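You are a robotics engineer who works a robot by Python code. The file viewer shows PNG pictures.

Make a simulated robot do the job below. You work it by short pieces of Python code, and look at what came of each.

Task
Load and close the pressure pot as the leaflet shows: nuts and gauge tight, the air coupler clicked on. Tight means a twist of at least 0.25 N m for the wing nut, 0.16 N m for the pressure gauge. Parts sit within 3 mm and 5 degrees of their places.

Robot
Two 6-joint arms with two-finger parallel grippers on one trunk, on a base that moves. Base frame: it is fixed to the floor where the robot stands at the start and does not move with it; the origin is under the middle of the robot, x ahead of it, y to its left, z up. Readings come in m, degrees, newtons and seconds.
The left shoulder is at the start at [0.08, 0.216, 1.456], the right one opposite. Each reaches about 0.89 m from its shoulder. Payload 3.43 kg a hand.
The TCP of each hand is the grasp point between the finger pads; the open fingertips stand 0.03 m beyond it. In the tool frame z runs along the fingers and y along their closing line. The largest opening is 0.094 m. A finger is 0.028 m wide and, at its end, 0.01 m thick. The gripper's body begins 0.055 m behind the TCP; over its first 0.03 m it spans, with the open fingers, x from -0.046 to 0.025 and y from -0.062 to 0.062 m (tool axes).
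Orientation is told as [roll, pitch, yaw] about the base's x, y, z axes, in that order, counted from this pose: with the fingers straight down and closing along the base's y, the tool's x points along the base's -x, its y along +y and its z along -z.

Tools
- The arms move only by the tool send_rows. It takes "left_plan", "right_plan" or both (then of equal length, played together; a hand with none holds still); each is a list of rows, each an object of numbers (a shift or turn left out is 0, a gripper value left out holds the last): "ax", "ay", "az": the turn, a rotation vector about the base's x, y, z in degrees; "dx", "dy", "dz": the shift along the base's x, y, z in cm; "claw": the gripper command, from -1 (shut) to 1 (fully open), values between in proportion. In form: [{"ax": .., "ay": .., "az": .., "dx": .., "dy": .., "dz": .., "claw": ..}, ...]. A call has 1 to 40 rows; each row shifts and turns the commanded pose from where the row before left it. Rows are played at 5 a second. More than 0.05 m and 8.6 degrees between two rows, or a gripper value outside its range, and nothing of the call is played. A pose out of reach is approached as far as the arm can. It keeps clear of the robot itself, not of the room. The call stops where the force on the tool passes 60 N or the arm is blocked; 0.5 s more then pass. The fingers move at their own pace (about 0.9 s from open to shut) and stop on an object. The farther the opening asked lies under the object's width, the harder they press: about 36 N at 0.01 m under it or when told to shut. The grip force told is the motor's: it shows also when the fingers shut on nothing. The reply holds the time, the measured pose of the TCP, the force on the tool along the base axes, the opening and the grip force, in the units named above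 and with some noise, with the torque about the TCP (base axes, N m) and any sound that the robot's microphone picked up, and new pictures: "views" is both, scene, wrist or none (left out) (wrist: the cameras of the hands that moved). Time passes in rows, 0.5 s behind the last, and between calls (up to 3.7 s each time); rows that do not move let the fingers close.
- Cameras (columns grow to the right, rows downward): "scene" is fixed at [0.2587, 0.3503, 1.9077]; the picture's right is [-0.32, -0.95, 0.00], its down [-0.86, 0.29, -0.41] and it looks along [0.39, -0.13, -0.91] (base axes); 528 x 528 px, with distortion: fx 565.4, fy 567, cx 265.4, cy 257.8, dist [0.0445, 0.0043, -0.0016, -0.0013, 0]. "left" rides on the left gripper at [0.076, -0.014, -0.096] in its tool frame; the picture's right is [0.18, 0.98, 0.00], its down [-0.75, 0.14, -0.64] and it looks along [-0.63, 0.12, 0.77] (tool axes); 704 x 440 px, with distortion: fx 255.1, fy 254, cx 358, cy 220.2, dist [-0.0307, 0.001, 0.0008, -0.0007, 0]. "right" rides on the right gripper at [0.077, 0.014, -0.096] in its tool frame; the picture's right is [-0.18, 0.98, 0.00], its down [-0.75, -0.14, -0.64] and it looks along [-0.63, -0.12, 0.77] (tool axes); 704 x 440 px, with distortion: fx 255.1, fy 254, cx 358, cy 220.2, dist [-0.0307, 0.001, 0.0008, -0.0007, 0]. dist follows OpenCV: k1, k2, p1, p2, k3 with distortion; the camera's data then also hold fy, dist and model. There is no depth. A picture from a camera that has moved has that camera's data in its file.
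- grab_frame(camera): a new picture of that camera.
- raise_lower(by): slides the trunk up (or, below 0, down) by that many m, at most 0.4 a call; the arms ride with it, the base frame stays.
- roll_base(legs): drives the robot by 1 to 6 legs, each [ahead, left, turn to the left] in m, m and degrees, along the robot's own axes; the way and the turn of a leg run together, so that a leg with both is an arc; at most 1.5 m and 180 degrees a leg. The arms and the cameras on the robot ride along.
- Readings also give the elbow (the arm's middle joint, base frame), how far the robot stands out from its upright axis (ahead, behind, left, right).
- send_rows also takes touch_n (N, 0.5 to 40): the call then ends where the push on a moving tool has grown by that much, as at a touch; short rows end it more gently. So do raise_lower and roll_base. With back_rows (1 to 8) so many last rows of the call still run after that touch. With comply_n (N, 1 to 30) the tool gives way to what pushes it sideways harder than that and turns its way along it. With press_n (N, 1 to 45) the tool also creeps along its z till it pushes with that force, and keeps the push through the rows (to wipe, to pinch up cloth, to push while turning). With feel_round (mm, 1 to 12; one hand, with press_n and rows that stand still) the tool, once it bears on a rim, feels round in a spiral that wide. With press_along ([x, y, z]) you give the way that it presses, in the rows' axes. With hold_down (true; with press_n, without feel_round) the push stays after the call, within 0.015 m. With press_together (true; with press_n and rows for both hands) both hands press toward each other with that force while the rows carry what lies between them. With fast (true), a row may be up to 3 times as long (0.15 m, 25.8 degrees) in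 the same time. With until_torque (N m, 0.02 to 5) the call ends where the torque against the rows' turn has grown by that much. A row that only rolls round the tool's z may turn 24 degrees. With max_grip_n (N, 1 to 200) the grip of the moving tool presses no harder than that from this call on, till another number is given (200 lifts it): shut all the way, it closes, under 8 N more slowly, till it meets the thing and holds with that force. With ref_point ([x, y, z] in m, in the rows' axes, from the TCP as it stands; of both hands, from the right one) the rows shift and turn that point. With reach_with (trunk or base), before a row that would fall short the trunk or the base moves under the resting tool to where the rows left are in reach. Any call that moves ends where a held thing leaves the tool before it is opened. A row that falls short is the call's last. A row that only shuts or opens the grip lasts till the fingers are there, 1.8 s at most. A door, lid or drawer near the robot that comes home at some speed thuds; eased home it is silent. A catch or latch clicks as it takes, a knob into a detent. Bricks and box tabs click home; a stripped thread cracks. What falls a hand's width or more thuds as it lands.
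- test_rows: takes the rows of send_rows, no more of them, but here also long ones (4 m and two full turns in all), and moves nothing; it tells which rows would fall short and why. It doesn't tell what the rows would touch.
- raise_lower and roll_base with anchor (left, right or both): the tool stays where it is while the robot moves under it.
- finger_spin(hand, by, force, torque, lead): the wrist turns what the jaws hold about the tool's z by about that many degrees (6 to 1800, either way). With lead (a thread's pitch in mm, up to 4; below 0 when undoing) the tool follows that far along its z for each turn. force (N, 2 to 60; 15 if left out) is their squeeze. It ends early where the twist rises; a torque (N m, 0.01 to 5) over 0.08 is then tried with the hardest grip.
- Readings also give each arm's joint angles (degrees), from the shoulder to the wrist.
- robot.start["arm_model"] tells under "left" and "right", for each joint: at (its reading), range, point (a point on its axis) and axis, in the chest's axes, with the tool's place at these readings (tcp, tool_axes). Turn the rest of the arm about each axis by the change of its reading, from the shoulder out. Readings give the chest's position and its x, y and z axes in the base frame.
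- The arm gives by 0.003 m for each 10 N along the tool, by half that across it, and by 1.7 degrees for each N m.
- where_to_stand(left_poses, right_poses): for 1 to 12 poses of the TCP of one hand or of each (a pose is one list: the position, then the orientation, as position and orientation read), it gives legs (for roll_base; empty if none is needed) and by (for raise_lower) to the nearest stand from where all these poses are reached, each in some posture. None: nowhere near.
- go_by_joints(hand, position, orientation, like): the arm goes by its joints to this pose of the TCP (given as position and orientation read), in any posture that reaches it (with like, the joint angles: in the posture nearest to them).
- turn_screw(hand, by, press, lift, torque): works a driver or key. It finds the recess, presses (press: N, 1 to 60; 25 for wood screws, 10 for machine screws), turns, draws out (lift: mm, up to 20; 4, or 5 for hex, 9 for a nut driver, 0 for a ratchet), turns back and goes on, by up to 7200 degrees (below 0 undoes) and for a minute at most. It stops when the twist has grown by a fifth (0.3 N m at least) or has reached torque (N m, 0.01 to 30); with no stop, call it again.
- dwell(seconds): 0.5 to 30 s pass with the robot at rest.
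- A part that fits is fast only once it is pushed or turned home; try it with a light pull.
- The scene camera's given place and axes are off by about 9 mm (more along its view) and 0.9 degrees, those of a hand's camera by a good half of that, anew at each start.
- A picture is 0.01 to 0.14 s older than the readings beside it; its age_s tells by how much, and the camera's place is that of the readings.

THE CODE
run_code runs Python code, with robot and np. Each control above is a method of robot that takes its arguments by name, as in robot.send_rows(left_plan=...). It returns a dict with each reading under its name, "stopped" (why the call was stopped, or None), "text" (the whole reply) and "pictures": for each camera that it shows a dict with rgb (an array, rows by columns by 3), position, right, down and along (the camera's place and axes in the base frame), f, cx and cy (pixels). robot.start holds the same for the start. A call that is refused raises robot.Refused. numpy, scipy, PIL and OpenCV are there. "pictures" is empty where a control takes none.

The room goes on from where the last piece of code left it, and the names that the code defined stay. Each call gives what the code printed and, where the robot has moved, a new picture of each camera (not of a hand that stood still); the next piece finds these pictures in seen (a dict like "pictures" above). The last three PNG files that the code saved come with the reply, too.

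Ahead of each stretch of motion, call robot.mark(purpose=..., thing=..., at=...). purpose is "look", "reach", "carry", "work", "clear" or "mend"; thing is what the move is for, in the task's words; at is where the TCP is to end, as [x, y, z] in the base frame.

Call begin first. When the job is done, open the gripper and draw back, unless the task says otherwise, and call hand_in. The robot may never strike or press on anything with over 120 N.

Request:
begin()

```text
The code runs in /workdir/runs/start0.
t: 0.0
left_position: [0.4879, 0.4088, 1.0001]
left_orientation: [-0.1, 0.0, -0.1]
left_ft_force: [0.0, 0.2, -0.1]
left_wrist_torque: [-0.02, 0.01, 0.0]
left_grip_width: 0.094
left_finger_force: 0.2
left_joint angles: [25.3, 17.5, 0.0, 94.3, 0.0, -111.8, -25.3]
left_elbow: [0.2107, 0.2771, 1.1231]
right_position: [0.4591, -0.0404, 0.9996]
right_orientation: [0.0, 0.0, -0.1]
right_ft_force: [0.1, -0.1, -0.8]
right_wrist_torque: [-0.01, 0.0, -0.01]
right_grip_width: 0.0943
right_finger_force: 0.0
right_joint angles: [-24.8, 12.1, 0.0, 101.8, 0.0, -114.0, 24.8]
right_elbow: [0.1824, -0.1679, 1.1109]
trunk travel left (down, up): [-0.788, 0.052]
robot x, y, heading: [-0.0006, -0.0006, -0.1]
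stands out: [0.54, 0.332, 0.471, 0.308]
chest position: [-0.0006, -0.0006, 1.4578]
chest axes: [[1.0, 0.0, -0.0002], [0.0, 1.0, -0.0001], [0.0002, 0.0001, 1.0]]
at 0 s; pictures: scene, right, left
```

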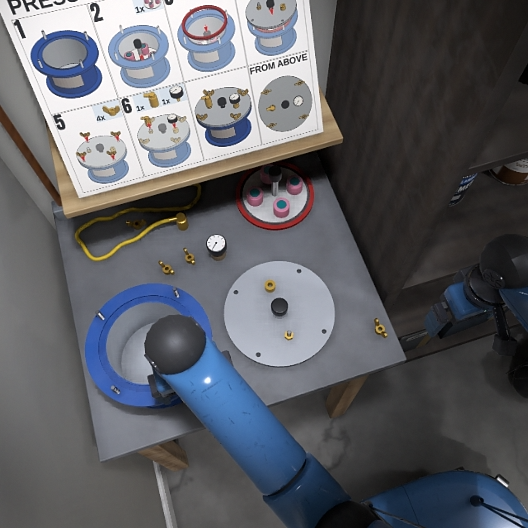

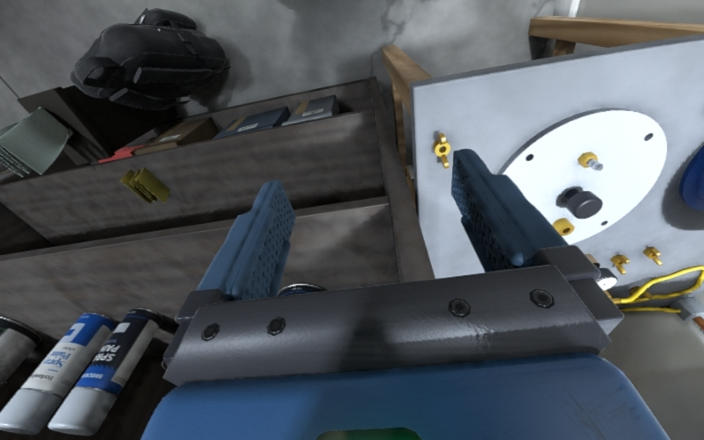

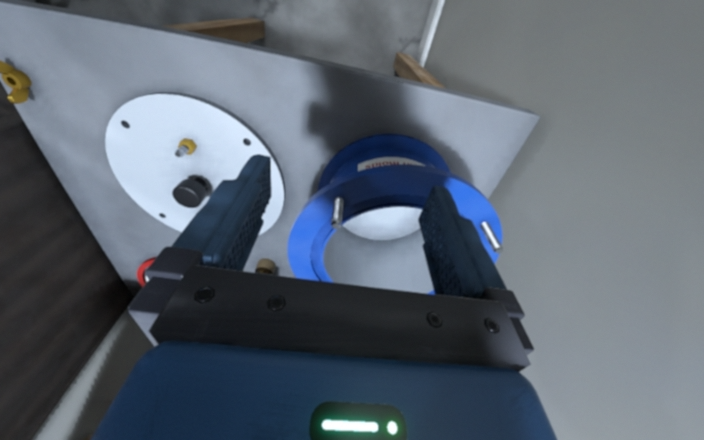

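```python
import cv2, json
from PIL import Image
print(robot.start.keys())
S=robot.start['pictures']
for k,p in S.items():
    print(k,{a:b for a,b in p.items() if a!='rgb'})
print(robot.start['arm_model'])
def crop(p,box,s,name):
    im=p['rgb'] if isinstance(p,dict) else p
    x0,y0,x1,y1=box
    c=cv2.resize(np.ascontiguousarray(im[y0:y1,x0:x1]),None,fx=s,fy=s,interpolation=cv2.INTER_CUBIC)
    Image.fromarray(c).save(name)
crop(S['scene'],(0,0,340,200),4,'a.png')
crop(S['scene'],(50,150,410,470),4,'b.png')
```

```text
dict_keys(['stopped', 'text', 't', 'left_position', 'left_orientation', 'left_ft_force', 'left_wrist_torque', 'left_grip_width', 'left_finger_force', 'left_joint angles', 'left_elbow', 'right_position', 'right_orientation', 'right_ft_force', 'right_wrist_torque', 'right_grip_width', 'right_finger_force', 'right_joint angles', 'right_elbow', 'trunk travel left (down, up)', 'robot x, y, heading', 'stands out', 'chest position', 'chest axes', 'pictures', 'arm_model'])
scene {'position': array([0.2587, 0.3503, 1.9077]), 'right': array([-0.3151, -0.9491,  0.    ]), 'down': array([-0.8639,  0.2868, -0.4139]), 'along': array([ 0.3928, -0.1304, -0.9103]), 'f': 565.4, 'cx': 265.4, 'cy': 257.8, 'fy': 567.0, 'dist': array([ 0.0445,  0.0043, -0.0016, -0.0013,  0.    ]), 'model': 'radial', 'age_s': 0.055}
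right {'position': array([ 0.3826, -0.0264,  1.0961]), 'right': array([1.833e-01, 9.831e-01, 3.000e-04]), 'down': array([ 0.7531, -0.1406,  0.6427]), 'along': array([ 0.6318, -0.1176, -0.7661]), 'f': 255.1, 'cx': 358.0, 'cy': 220.2, 'fy': 254.0, 'dist': array([-0.0307,  0.001 ,  0.0008, -0.0007,  0.    ]), 'model': 'radial', 'age_s': 0.049}
left {'position': array([0.4131, 0.3942, 1.095 ]), 'right': array([-0.185 ,  0.9827,  0.0022]), 'down': array([0.7544, 0.1405, 0.6413]), 'along': array([ 0.6299,  0.1202, -0.7673]), 'f': 255.1, 'cx': 358.0, 'cy': 220.2, 'fy': 254.0, 'dist': array([-0.0307,  0.001 ,  0.0008, -0.0007,  0.    ]), 'model': 'radial', 'age_s': 0.041}
{'left': {'at': [25.32, 17.47, 0.0, 94.27, 0.0, -111.75, -25.33], 'range': [[-107.0, 107.0], [-66.0, 124.0], [0.0, 0.0], [2.0, 147.0], [-164.0, 164.0], [-115.0, 115.0], [-172.0, 172.0]], 'point': [[0.0797, 0.2155, 0.1021], [0.0797, 0.2155, 0.0002], [0.1092, 0.2295, -0.1035], [0.21, 0.2772, -0.3343], [0.3078, 0.3234, -0.331], [0.489, 0.4092, -0.251], [0.489, 0.4092, -0.321]], 'axis': [[-0.0002, -0.0001, 1.0], [0.4277, -0.9039, 0.0], [0.0, 0.0, 0.0], [0.4277, -0.9039, 0.0], [-0.8395, -0.3973, -0.3707], [0.4277, -0.9039, 0.0], [-0.0001, -0.0001, 1.0]], 'slides': [False, False, False, False, False, False, False], 'tcp': [0.4891, 0.4092, -0.456], 'tool_axes': [[-1.0, 0.0, -0.0001], [0.0, 1.0, 0.0001], [0.0001, 0.0001, -1.0]]}, 'right': {'at': [-24.83, 12.13, 0.0, 101.85, 0.0, -113.98, 24.82], 'range': [[-107.0, 107.0], [-66.0, 124.0], [0.0, 0.0], [2.0, 147.0], [-164.0, 164.0], [-115.0, 115.0], [-172.0, 172.0]], 'point': [[0.0797, -0.2158, 0.1021], [0.0797, -0.2157, 0.0002], [0.1004, -0.2061, -0.1061], [0.1817, -0.1685, -0.3463], [0.2797, -0.1232, -0.3388], [0.4587, -0.0404, -0.251], [0.4587, -0.0404, -0.321]], 'axis':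 [[0.0002, 0.0001, -1.0], [0.4199, -0.9076, 0.0], [0.0, 0.0, 0.0], [0.4199, -0.9076, 0.0], [0.8291, 0.3836, 0.4067], [0.4199, -0.9076, 0.0001], [0.0002, 0.0, -1.0]], 'slides': [False, False, False, False, False, False, False], 'tcp': [0.4587, -0.0404, -0.456], 'tool_axes': [[-1.0, 0.0, -0.0002], [0.0, 1.0, 0.0], [0.0002, 0.0, -1.0]]}}
at 0 s; pictures: a.png, b.png
```

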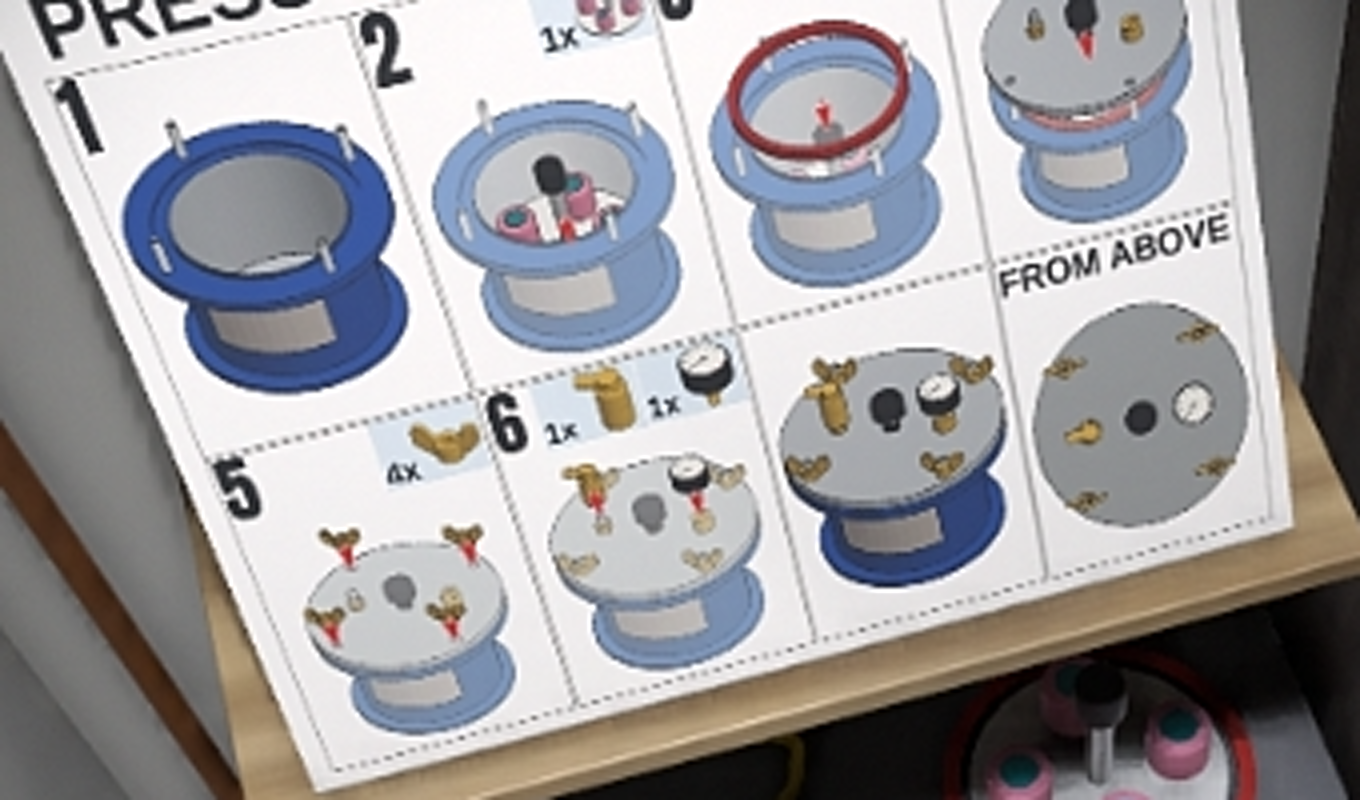

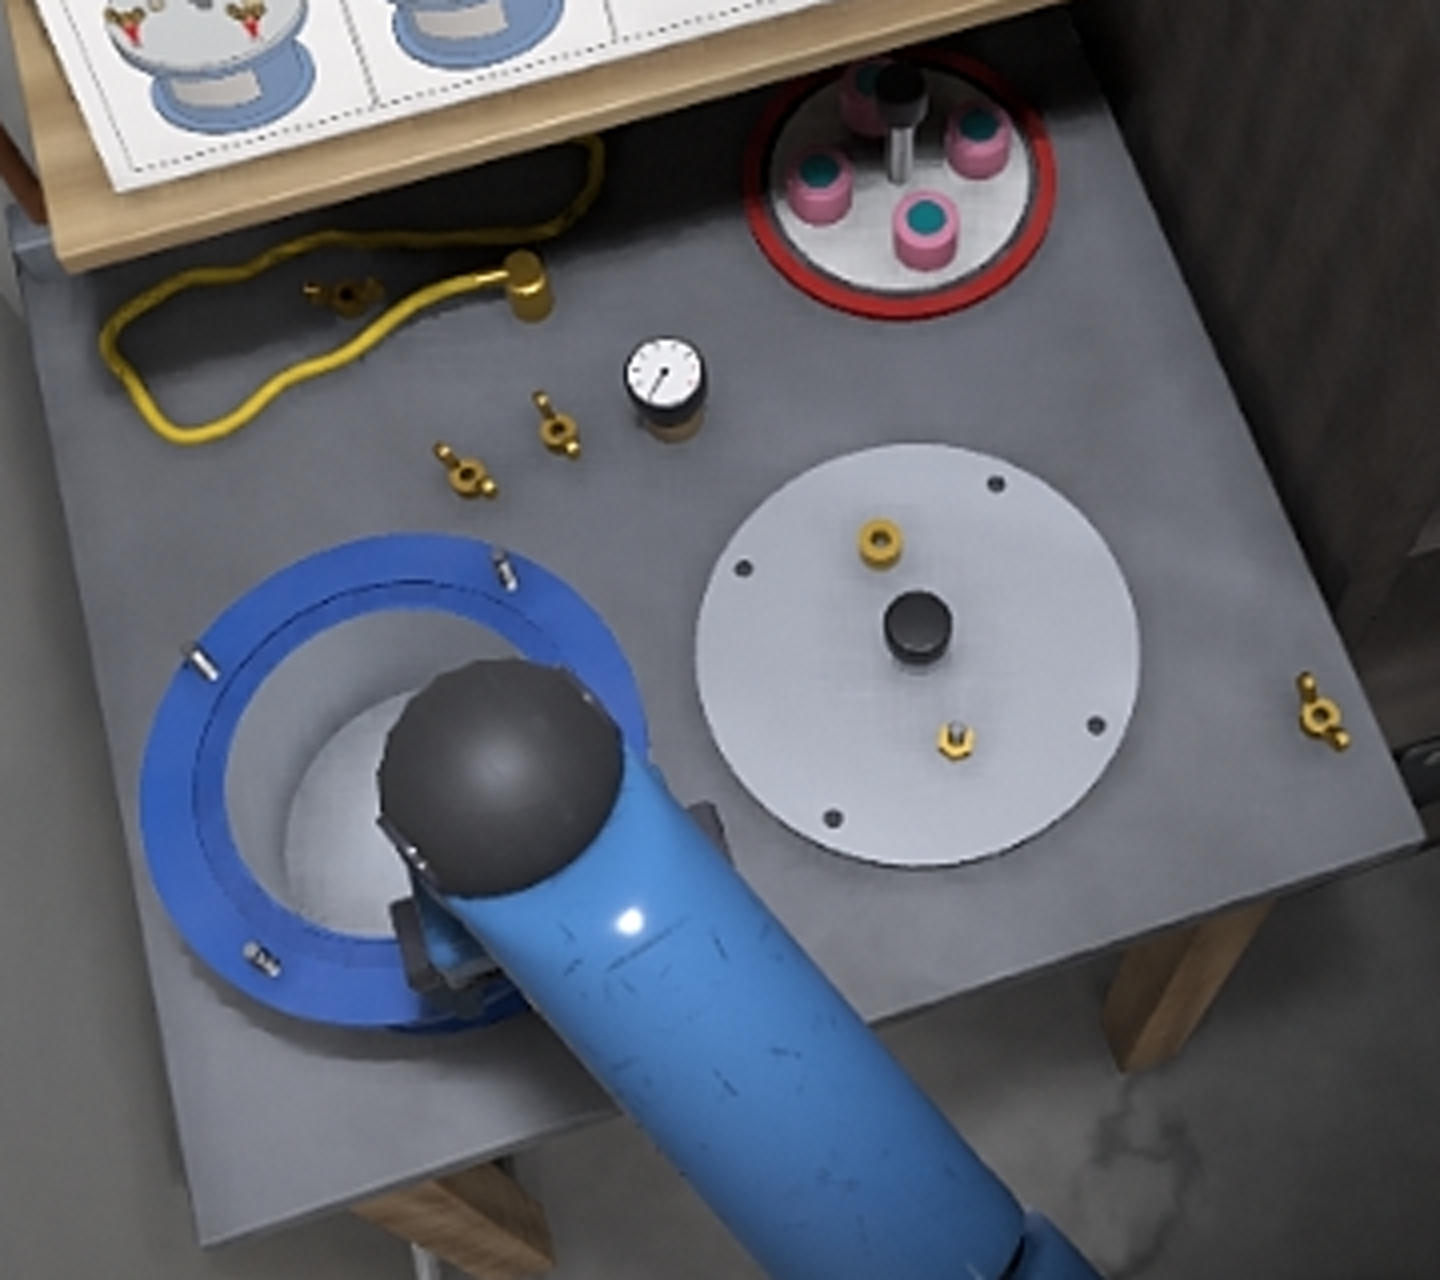

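```python
def avg(cam,n=8):
    ps=[robot.grab_frame(camera=cam) for i in range(n)]
    p=dict(ps[-1]['pictures'][cam])
    p['rgb']=np.clip(np.mean([q['pictures'][cam]['rgb'].astype(float) for q in ps],0)+.5,0,255).astype(np.uint8)
    return p
sc0=avg('scene',12); l0=avg('left',8); r0=avg('right',8)
r=robot.grab_frame(camera='scene'); print(r['text'])
crop(sc0,(10,0,180,120),8,'a.png')
crop(sc0,(160,0,330,140),8,'b.png')
crop(sc0,(50,80,260,200),7,'c.png')
```

```text
taken
at 0 s; pictures: a.png, b.png, c.png
```

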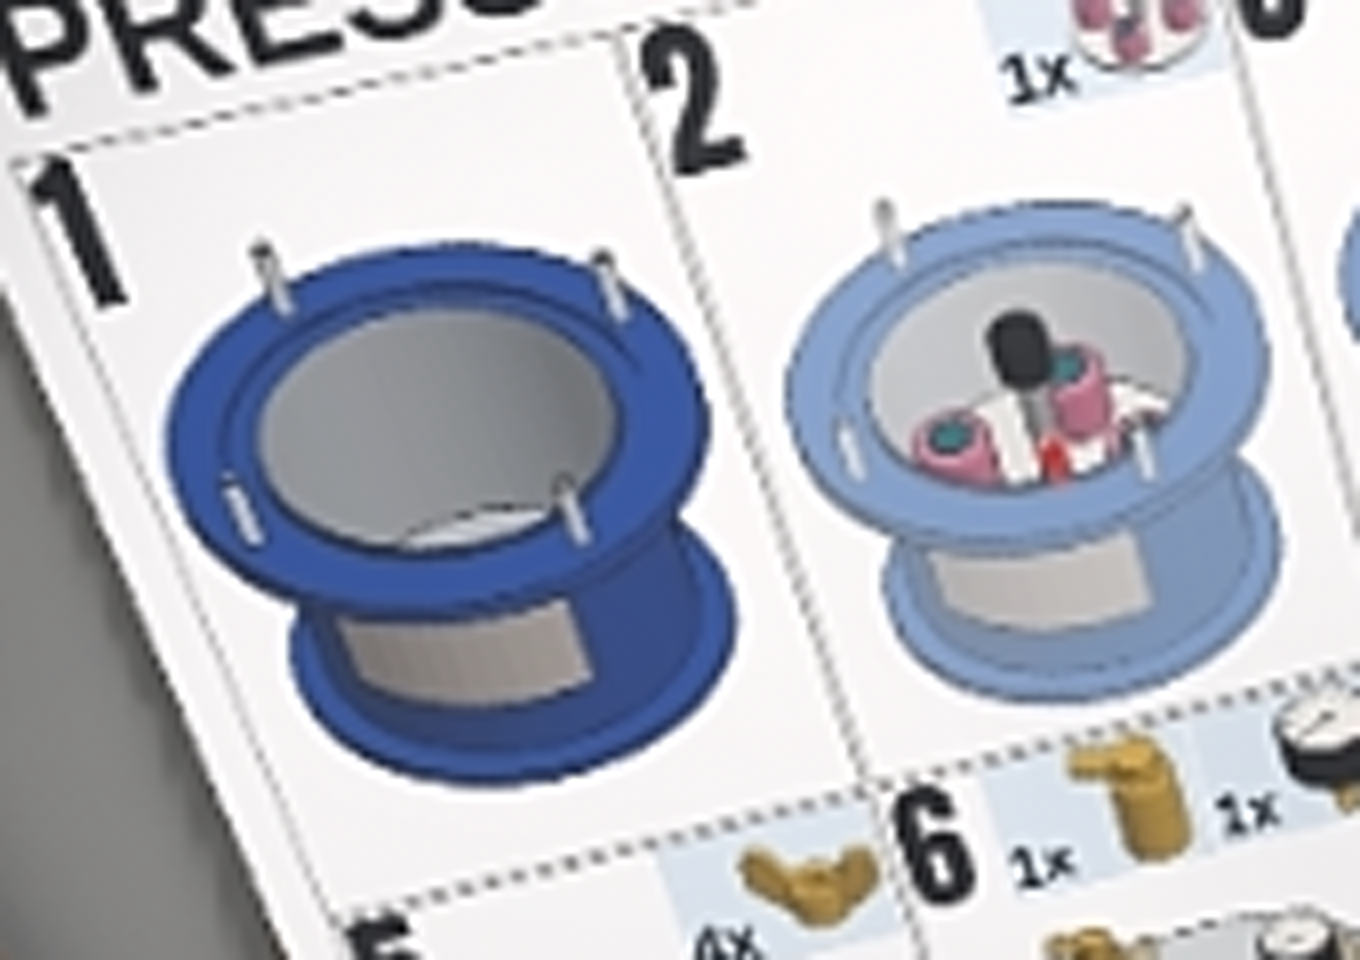

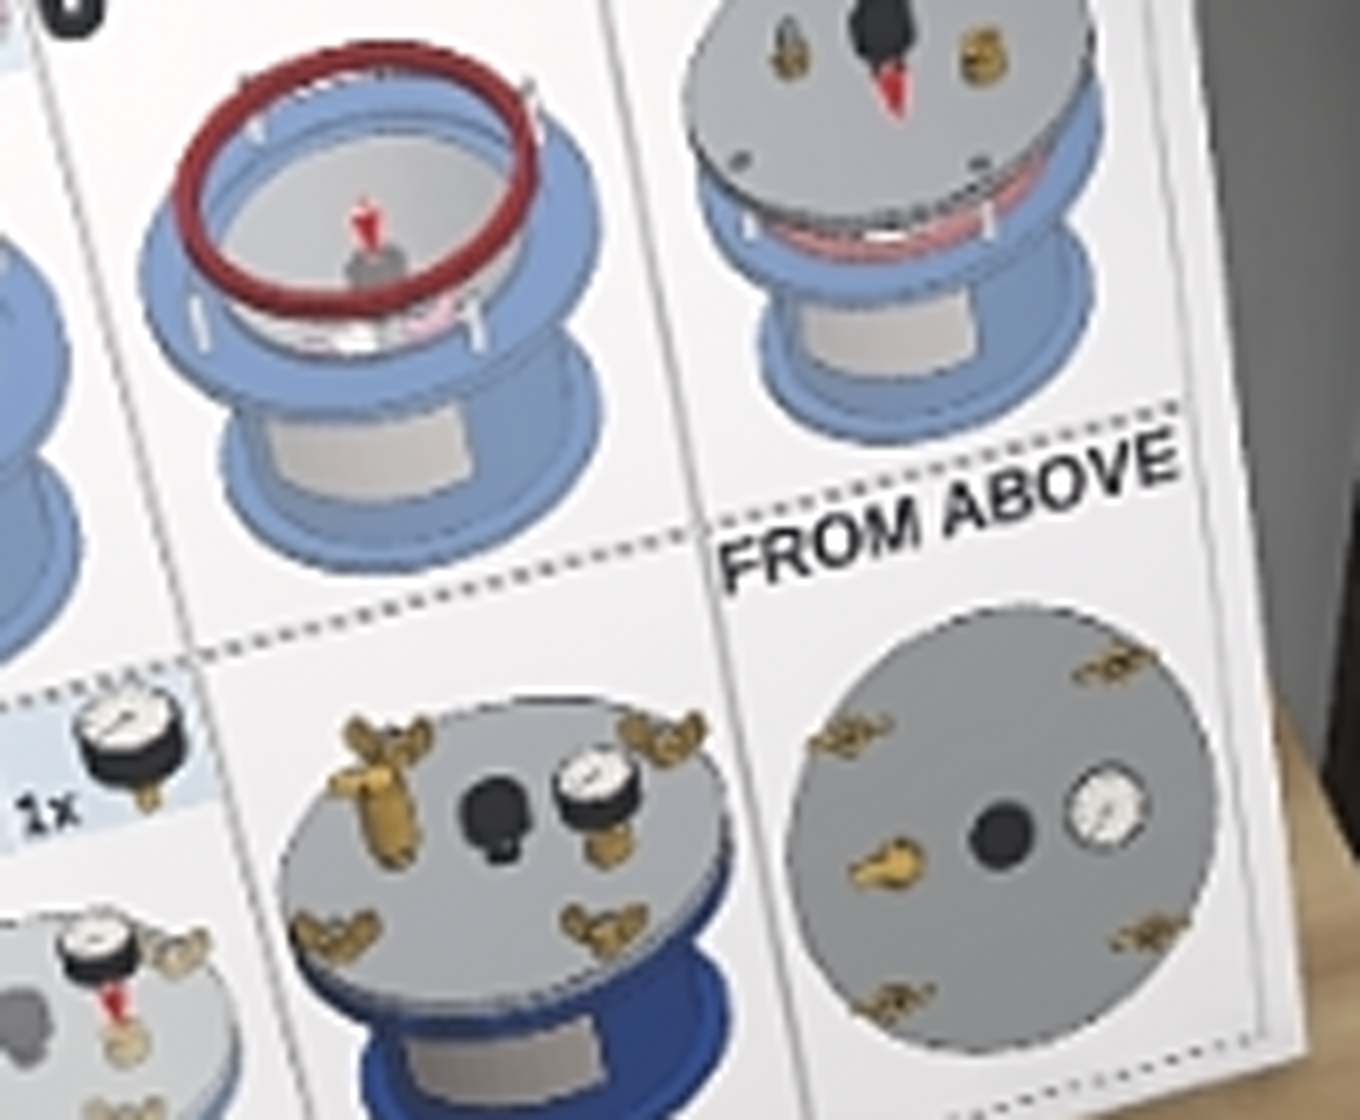

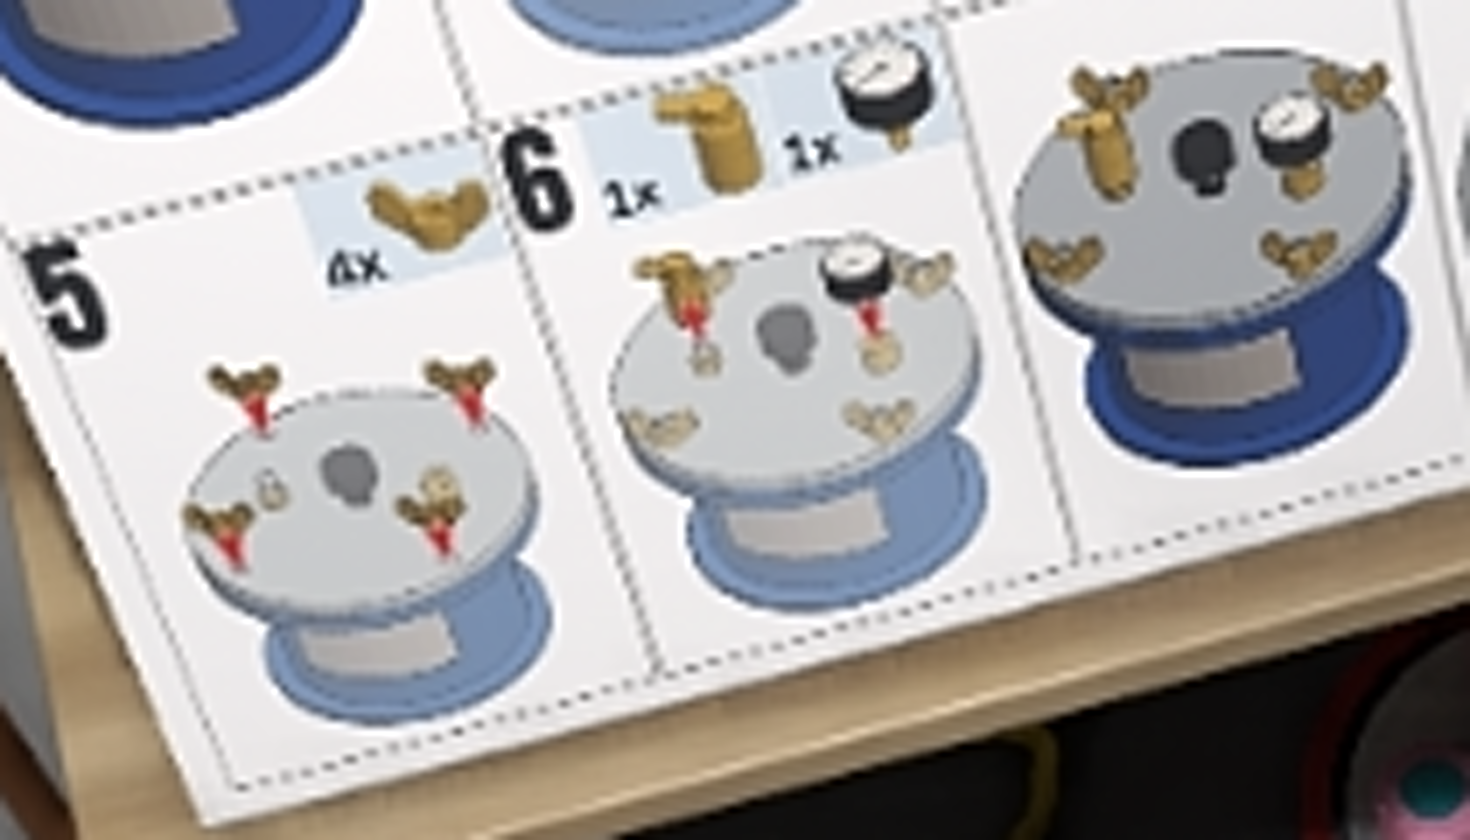

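```python
crop(r0,(400,0,704,340),4,'a.png')
crop(l0,(0,30,300,330),4,'b.png')
crop(l0,(260,80,560,310),5,'c.png')
```

```text
at 0 s; pictures: a.png, b.png, c.png
```

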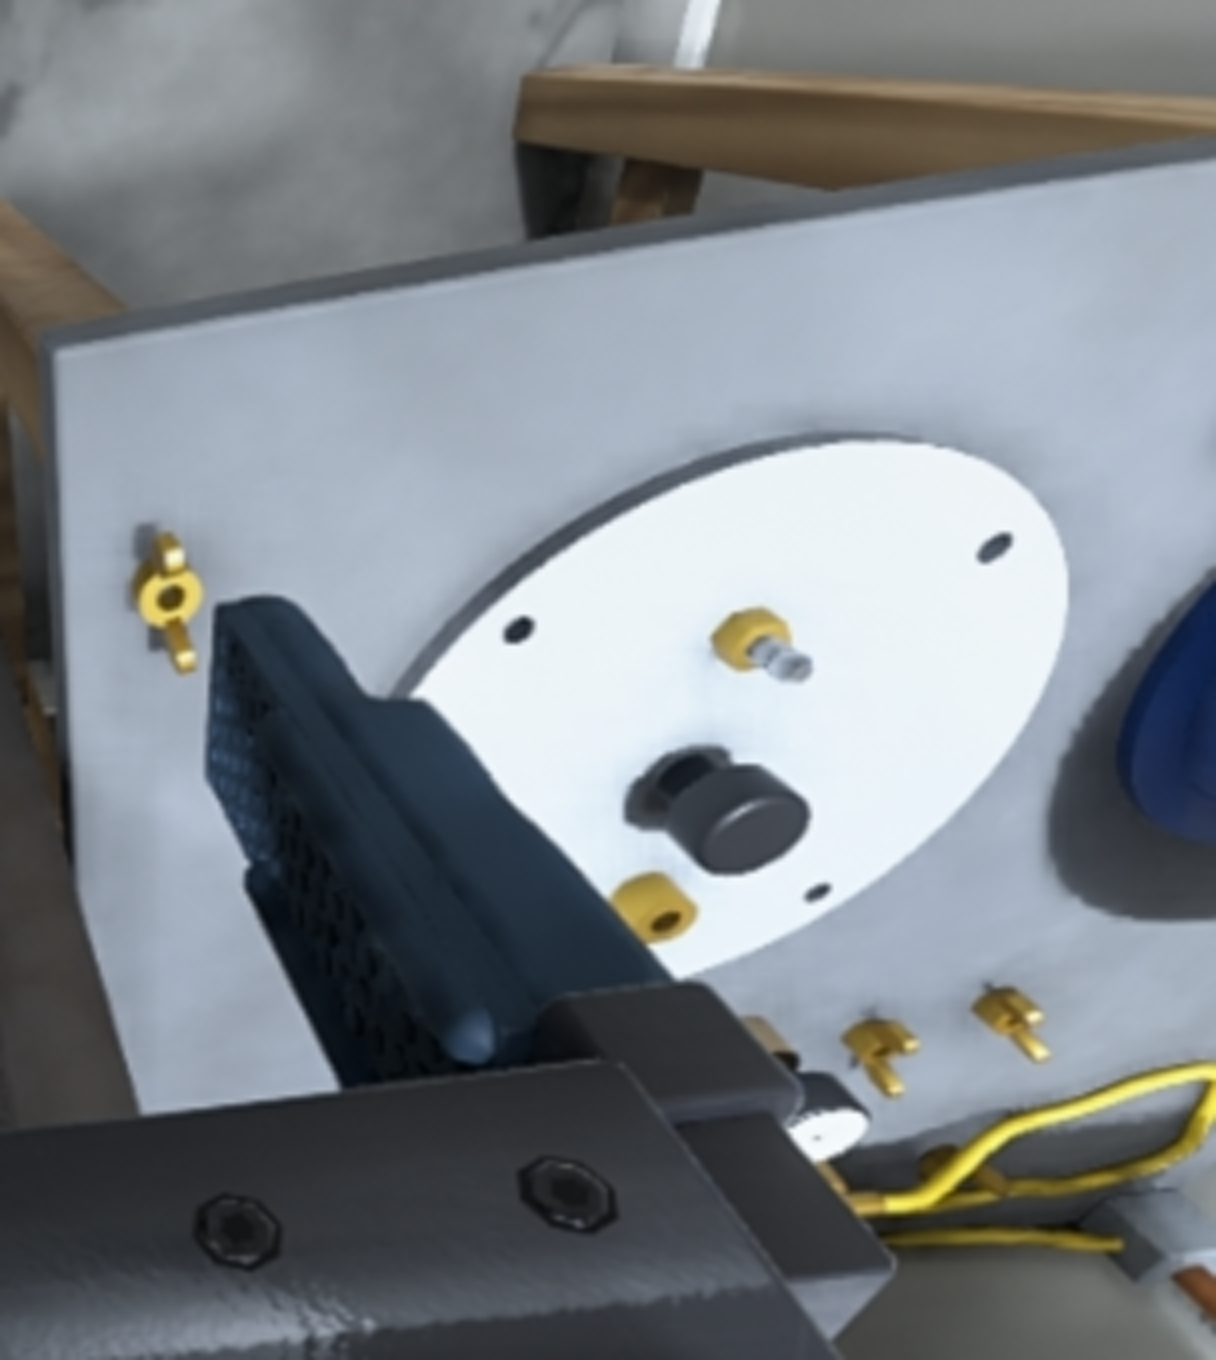

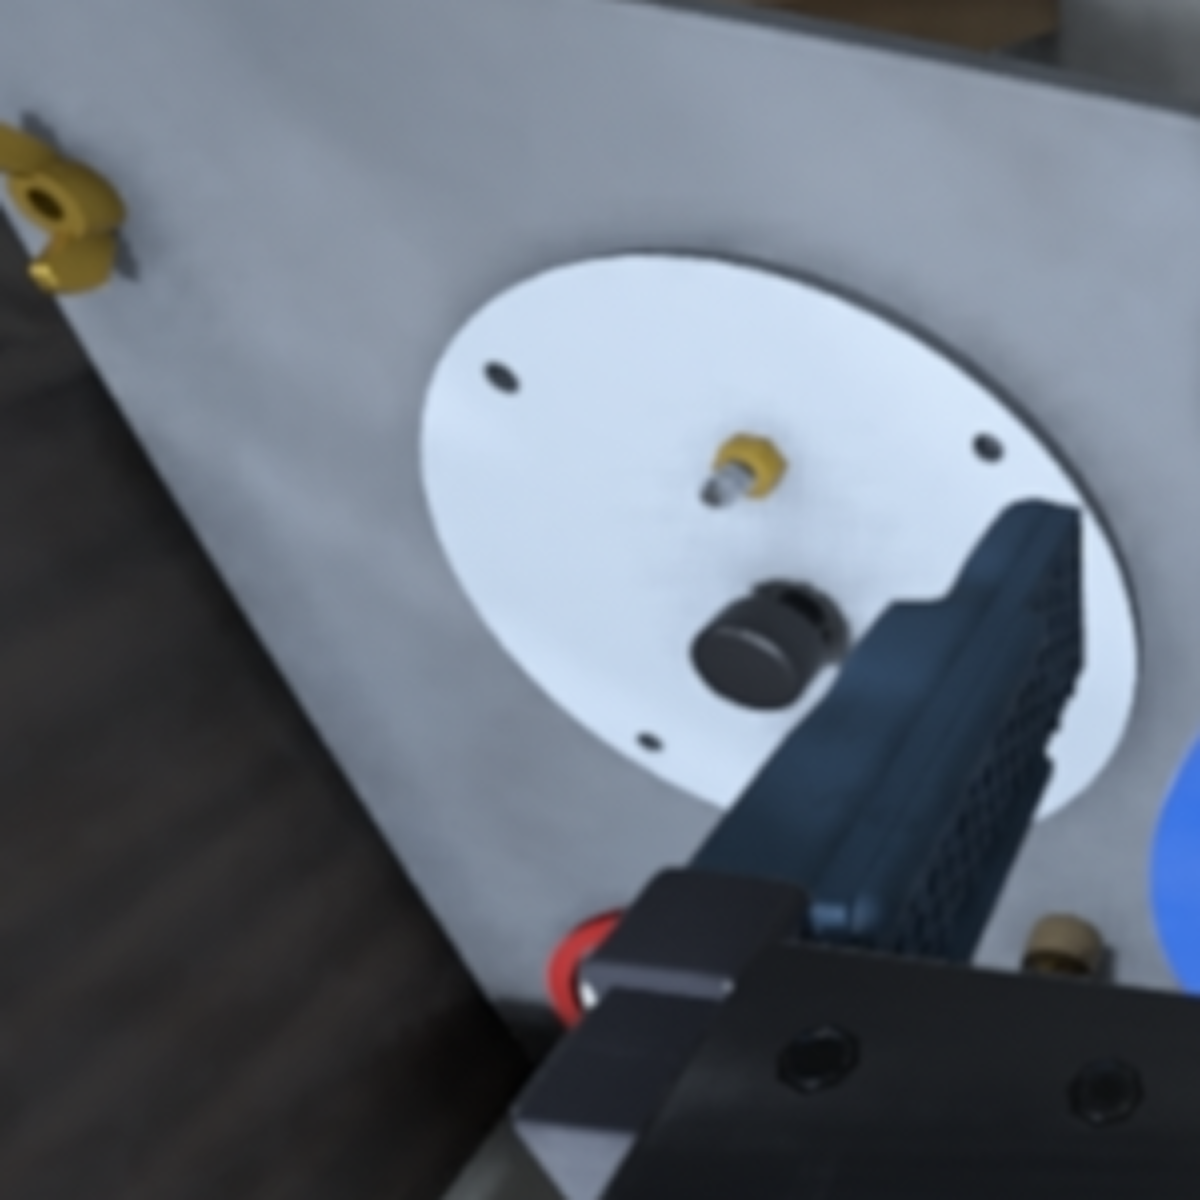

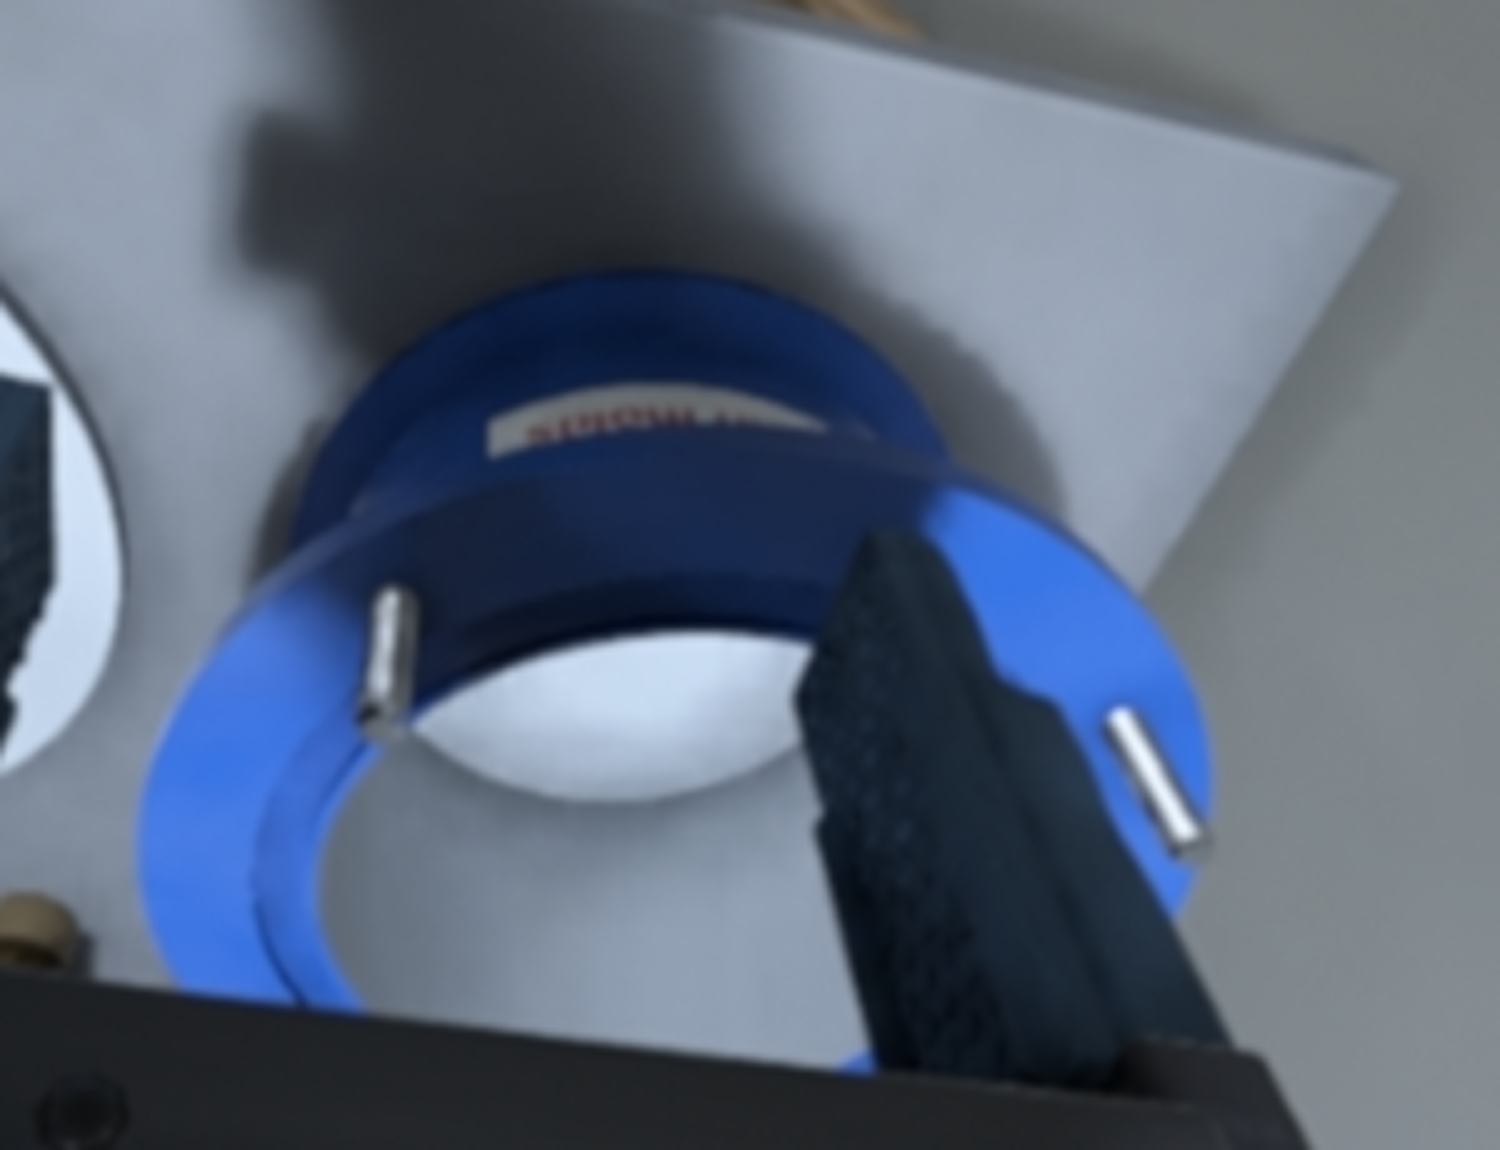

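```python
from scipy.spatial.transform import Rotation as Rot
from scipy.optimize import least_squares
np.set_printoptions(precision=4,suppress=True,linewidth=150)
def K(p): return np.array([[p['f'],0,p['cx']],[0,p['fy'],p['cy']],[0,0,1.]])
def Rc(p):
    M=np.array([p['right'],p['down'],p['along']]).T
    u,s,vt=np.linalg.svd(M); return u@vt
def ray(p,uv):
    n=cv2.undistortPoints(np.array([[uv]],float),K(p),np.array(p['dist']))[0,0]
    d=Rc(p)@np.array([n[0],n[1],1.]); return np.array(p['position'],float),d/np.linalg.norm(d)
def proj(p,X):
    X=np.atleast_2d(np.array(X,float)); Y=(X-np.array(p['position']))@Rc(p)
    x=Y[:,0]/Y[:,2]; y=Y[:,1]/Y[:,2]; k1,k2,p1,p2,k3=p['dist']; r2=x*x+y*y
    f=1+k1*r2+k2*r2**2+k3*r2**3
    xd=x*f+2*p1*x*y+p2*(r2+2*x*x); yd=y*f+p1*(r2+2*y*y)+2*p2*x*y
    return np.stack([p['f']*xd+p['cx'],p['fy']*yd+p['cy']],1)
def onz(p,uv,z):
    o,d=ray(p,uv); return o+d*(z-o[2])/d[2]
def tri(obs):
    A=np.zeros((3,3));b=np.zeros(3)
    for p,uv in obs:
        o,d=ray(p,uv); M=np.eye(3)-np.outer(d,d); A+=M;b+=M@o
    X=np.linalg.solve(A,b)
    return X,[np.round(proj(p,X)[0]-uv,1) for p,uv in obs]
def uc(x0,y0,s):
    return lambda u,v:np.array([x0+(u+.5)/s-.5,y0+(v+.5)/s-.5])
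s_=uc(50,150,4); r_=uc(400,0,4); l_=uc(0,30,4); l2=uc(260,80,5)
P={
'holeNR':[(sc0,s_(1096,725)),(r0,r_(518,629)),(l0,l_(502,377))],
'holeNL':[(sc0,s_(833,819)),(r0,r_(994,547)),(l0,l_(988,447))],
'holeFR':[(sc0,s_(996,484)),(l0,l_(650,742))],
'holeFL':[(sc0,s_(743,568)),(r0,r_(817,892))],
'knob':[(sc0,s_(918,621)),(r0,r_(756,835)),(l0,l_(742,671))],
'nip':[(sc0,s_(956,727)),(r0,r_(797,667)),(l0,l_(713,494))],
'port':[(sc0,s_(880,541)),(r0,r_(666,919))],
'nutR':[(sc0,s_(1320,716)),(r0,r_(171,597)),(l0,l_(44,203))],
'cornerR':[(sc0,s_(1424,836)),(r0,r_(55,349))],
'cornerL':[(sc0,s_(204,1246)),(l0,l2(1399,184))],
'gauge':[(sc0,s_(664,372)),(r0,r_(817,1138))],
'studNLbase':[(sc0,s_(274,968)),(l0,l2(1120,716))],
'studNLtop':[(sc0,s_(251,953)),(l0,l2(1192,848))],
}
for k,o in P.items():
    print(k,*tri(o))
    if len(o)==3: print('    LR',*tri(o[1:]))
```

```text
holeNR [0.5493 0.1459 0.8144] [array([-7.2, -1.8]), array([-4.6, -2.8]), array([-12.6,  -4.9])]
    LR [0.5555 0.1545 0.8107] [array([ 0. , -0.6]), array([-0.1,  0.7])]
holeNL [0.5447 0.2828 0.817 ] [array([-5.7, -2.4]), array([-0.8, -2.9]), array([-8.7, -5.2])]
    LR [0.5514 0.2904 0.8128] [array([-0.,  0.]), array([ 0., -0.])]
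holeFR [0.6959 0.1391 0.7945] [array([-4. , -2.3]), array([-5.4, -4.9])]
holeFL [0.6726 0.2775 0.8274] [array([ 0. , -0.1]), array([ 0.1, -0.2])]
knob [0.6144 0.216  0.8508] [array([-6. , -0.7]), array([-2.9, -1.9]), array([-9.9, -2.5])]
    LR [0.6203 0.2238 0.8473] [array([-0.1, -0.8]), array([-0.2,  0.8])]
nip [0.5615 0.2148 0.8399] [array([-6.3, -1.2]), array([-3.5, -1.9]), array([-11. ,  -4.3])]
    LR [0.5669 0.2231 0.8366] [array([ 0. , -0.2]), array([-0. ,  0.2])]
port [0.6572 0.2091 0.8455] [array([-0. ,  0.2]), array([-0.2,  0.2])]
nutR [0.5196 0.0396 0.8143] [array([-8.5, -2. ]), array([-7.1, -3.3]), array([-15.7,  -5.9])]
    LR [0.5258 0.0486 0.8111] [array([-0. , -0.9]), array([0., 1.])]
cornerR [0.437  0.0122 0.8534] [array([-0.6, -2.8]), array([ 0.5, -6.7])]
cornerL [0.4515 0.6045 0.8137] [array([-1.2, -5.7]), array([ 4.9, -9.8])]
gauge [0.7701 0.2883 0.8677] [array([-0.3,  0.9]), array([-0.8,  1. ])]
studNLbase [0.5241 0.5243 0.9354] [array([ 0.9, -2.4]), array([ 4.4, -3. ])]
studNLtop [0.5261 0.5265 0.963 ] [array([ 1.2, -2.8]), array([ 5.7, -3.4])]
at 0 s; pictures: none, as the robot has not moved
```

```python
sc0['cam']='scene'; l0['cam']='left'; r0['cam']='right'
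CAL={'scene':np.zeros(6),'left':np.zeros(6),'right':np.zeros(6)}
def cor(p,cal=None):
    c=(cal or CAL)[p['cam']]; q=dict(p); R=Rc(p)
    q['position']=np.array(p['position'])+R@c[:3]
    R2=R@Rot.from_rotvec(c[3:]).as_matrix()
    q['right'],q['down'],q['along']=R2.T
    return q
def ba(P,extra=None,sig=0.4,verbose=True):
    names=list(P); X0=np.array([tri([(cor(p),uv) for p,uv in P[k]])[0] for k in names])
    cams=['scene','left','right']
    pri={'scene':np.r_[.005,.005,.008,[np.radians(.55)]*3],'left':np.r_[[.003]*3,[np.radians(.32)]*3],'right':np.r_[[.003]*3,[np.radians(.32)]*3]}
    def f(x):
        cal={c:x[6*i:6*i+6] for i,c in enumerate(cams)}; X=dict(zip(names,x[18:].reshape(-1,3)))
        r=[cal[c]/pri[c] for c in cams]; cache={}
        for k in names:
            for p,uv in P[k]:
                if id(p) not in cache: cache[id(p)]=cor(p,cal)
                r.append((proj(cache[id(p)],X[k])[0]-uv)/sig)
        if extra: r.append(np.array(extra(X,cal)))
        return np.concatenate(r)
    s=least_squares(f,np.r_[np.concatenate([CAL[c] for c in cams]),X0.ravel()],loss='soft_l1',f_scale=2,x_scale=1e-3)
    for i,c in enumerate(cams): CAL[c]=s.x[6*i:6*i+6]; print(c,CAL[c][:3]*1000,np.degrees(CAL[c][3:]))
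    X=dict(zip(names,s.x[18:].reshape(-1,3)))
    if verbose:
        for k in names: print(k,X[k],[tuple(np.round(proj(cor(p),X[k])[0]-uv,1).tolist()) for p,uv in P[k]])
    return X
def ex(X,cal):
    H=[X[k] for k in('holeNR','holeNL','holeFL','holeFR')]
    r=[(H[i][2]-H[0][2])/2e-4 for i in(1,2,3)]+[(X['cornerR'][2]-X['cornerL'][2])/5e-4]
    r+=list((X['studNLbase']-X['studNLtop'])[:2]/5e-4)
    return r
X=ba(P,ex)
sc=cor(sc0)
for k,uv,z in [('traycentre',s_(901,180),.805),('ringL',s_(744,185),.805),('ringR',s_(1056,185),.805),('ringN',s_(905,320),.803),('ringNin',s_(905,296),.808),('nutA',s_(466,475),.812),('nutB',s_(558,429),.812),('nutC',s_(347,295),.812),('coupbase',s_(533,302),.80),('gaugebase',s_(674,420),.80),('studFL',s_(213,674),.925),('studFR',s_(510,586),.925),('backL',s_(12,250),.8),('backR',s_(1068,12),.8)]:
    print(k,onz(sc,uv,z))
for z in(.9,1.0,1.1,1.2,1.3): print(z,onz(sc,s_(68,262),z),onz(sc,(342,138),z),onz(sc,s_(899,85),z))
```

```text
scene [-2.7118 -1.7752 17.0314] [ 0.2422 -0.8577  0.4741]
left [ 3.09    0.3834 -3.6269] [-0.1809 -0.0457 -0.4181]
right [-3.0308  0.0243  1.942 ] [-0.0015 -0.2216  0.1885]
holeNR [0.5582 0.1508 0.8081] [(-0.1, -0.1), (-0.1, -0.2), (0.0, 0.0)]
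holeNL [0.555  0.2892 0.8081] [(0.1, -0.2), (0.0, -0.2), (0.0, 0.1)]
holeFR [0.6965 0.1539 0.8081] [(-0.2, 0.1), (-0.1, 0.1)]
holeFL [0.6943 0.2924 0.8081] [(0.1, 0.0), (0.0, 0.1)]
knob [0.6252 0.2214 0.844 ] [(0.0, 0.3), (-0.1, 0.1), (0.0, 0.1)]
nip [0.5707 0.2204 0.8334] [(0.1, 0.7), (-0.0, 0.4), (0.1, -0.0)]
port [0.68   0.2227 0.8241] [(0.0, -0.2), (0.1, -0.1)]
nutR [0.5272 0.0443 0.8106] [(-0.1, -0.6), (0.0, -0.2), (-0.0, -0.1)]
cornerR [0.4571 0.0166 0.7954] [(0.1, 0.1), (0.0, 0.1)]
cornerL [0.4628 0.6224 0.7954] [(-0.1, -0.1), (-0.0, -0.1)]
gauge [0.7927 0.3016 0.8524] [(-0.0, 0.1), (-0.0, 0.0)]
studNLbase [0.5418 0.543  0.9154] [(-0.2, 0.2), (-0.2, 0.1)]
studNLtop [0.5419 0.5431 0.9495] [(0.3, -0.3), (0.2, -0.1)]
traycentre [0.888  0.1406 0.805 ]
ringL [0.9135 0.2244 0.805 ]
ringR [0.8569 0.0602 0.805 ]
ringN [0.8054 0.1665 0.803 ]
ringNin [0.8168 0.1626 0.808 ]
nutA [0.7892 0.4144 0.812 ]
nutB [0.7992 0.3619 0.812 ]
nutC [0.9132 0.4491 0.812 ]
coupbase [0.8833 0.3549 0.8   ]
gaugebase [0.7902 0.302  0.8   ]
studFL [0.6767 0.5391 0.925 ]
studFR [0.6745 0.4022 0.925 ]
backL [1.0072 0.6183 0.8   ]
backR [0.9656 0.012  0.8   ]
0.9 [0.9238 0.5686 0.9   ] [ 0.9188 -0.021   0.9   ] [0.8881 0.1415 0.9   ]
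1.0 [0.8577 0.5466 1.    ] [0.8532 0.0164 1.    ] [0.8256 0.1625 1.    ]
1.1 [0.7916 0.5246 1.1   ] [0.7876 0.0538 1.1   ] [0.7631 0.1835 1.1   ]
1.2 [0.7256 0.5026 1.2   ] [0.7221 0.0911 1.2   ] [0.7006 0.2045 1.2   ]
1.3 [0.6595 0.4806 1.3   ] [0.6565 0.1285 1.3   ] [0.6382 0.2255 1.3   ]
at 0 s; pictures: none, as the robot has not moved
```

```python
def draw(p,pts,box,s,name,gamma=1,labels=None,rad=3):
    x0,y0,x1,y1=box
    im=(255*(p['rgb']/255.)**gamma).astype(np.uint8)
    c=cv2.resize(np.ascontiguousarray(im[y0:y1,x0:x1]),None,fx=s,fy=s,interpolation=cv2.INTER_CUBIC)
    if len(pts):
        for i,uv in enumerate(proj(cor(p),pts)):
            if not np.all(np.abs(uv)<5000): continue
            q=(int(round((uv[0]-x0+.5)*s-.5)),int(round((uv[1]-y0+.5)*s-.5)))
            cv2.circle(c,q,rad,(0,255,0),-1)
            if labels: cv2.putText(c,labels[i],(q[0]+4,q[1]),0,.5,(255,0,255),1)
    Image.fromarray(c).save(name)
zs=np.arange(.8,1.35,.04)
pts=[onz(sc,s_(68,262),z) for z in zs]+[onz(sc,(342,138),z) for z in zs]
lab=['%.2f'%z for z in zs]*2
draw(r0,pts,(300,200,704,440),3,'a.png',.6,lab)
draw(l0,pts,(0,200,560,440),2,'b.png',.6,lab)
draw(sc0,[],(0,90,370,290),4,'c.png',.5)
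```

```text
at 0 s; pictures: a.png, b.png, c.png
```

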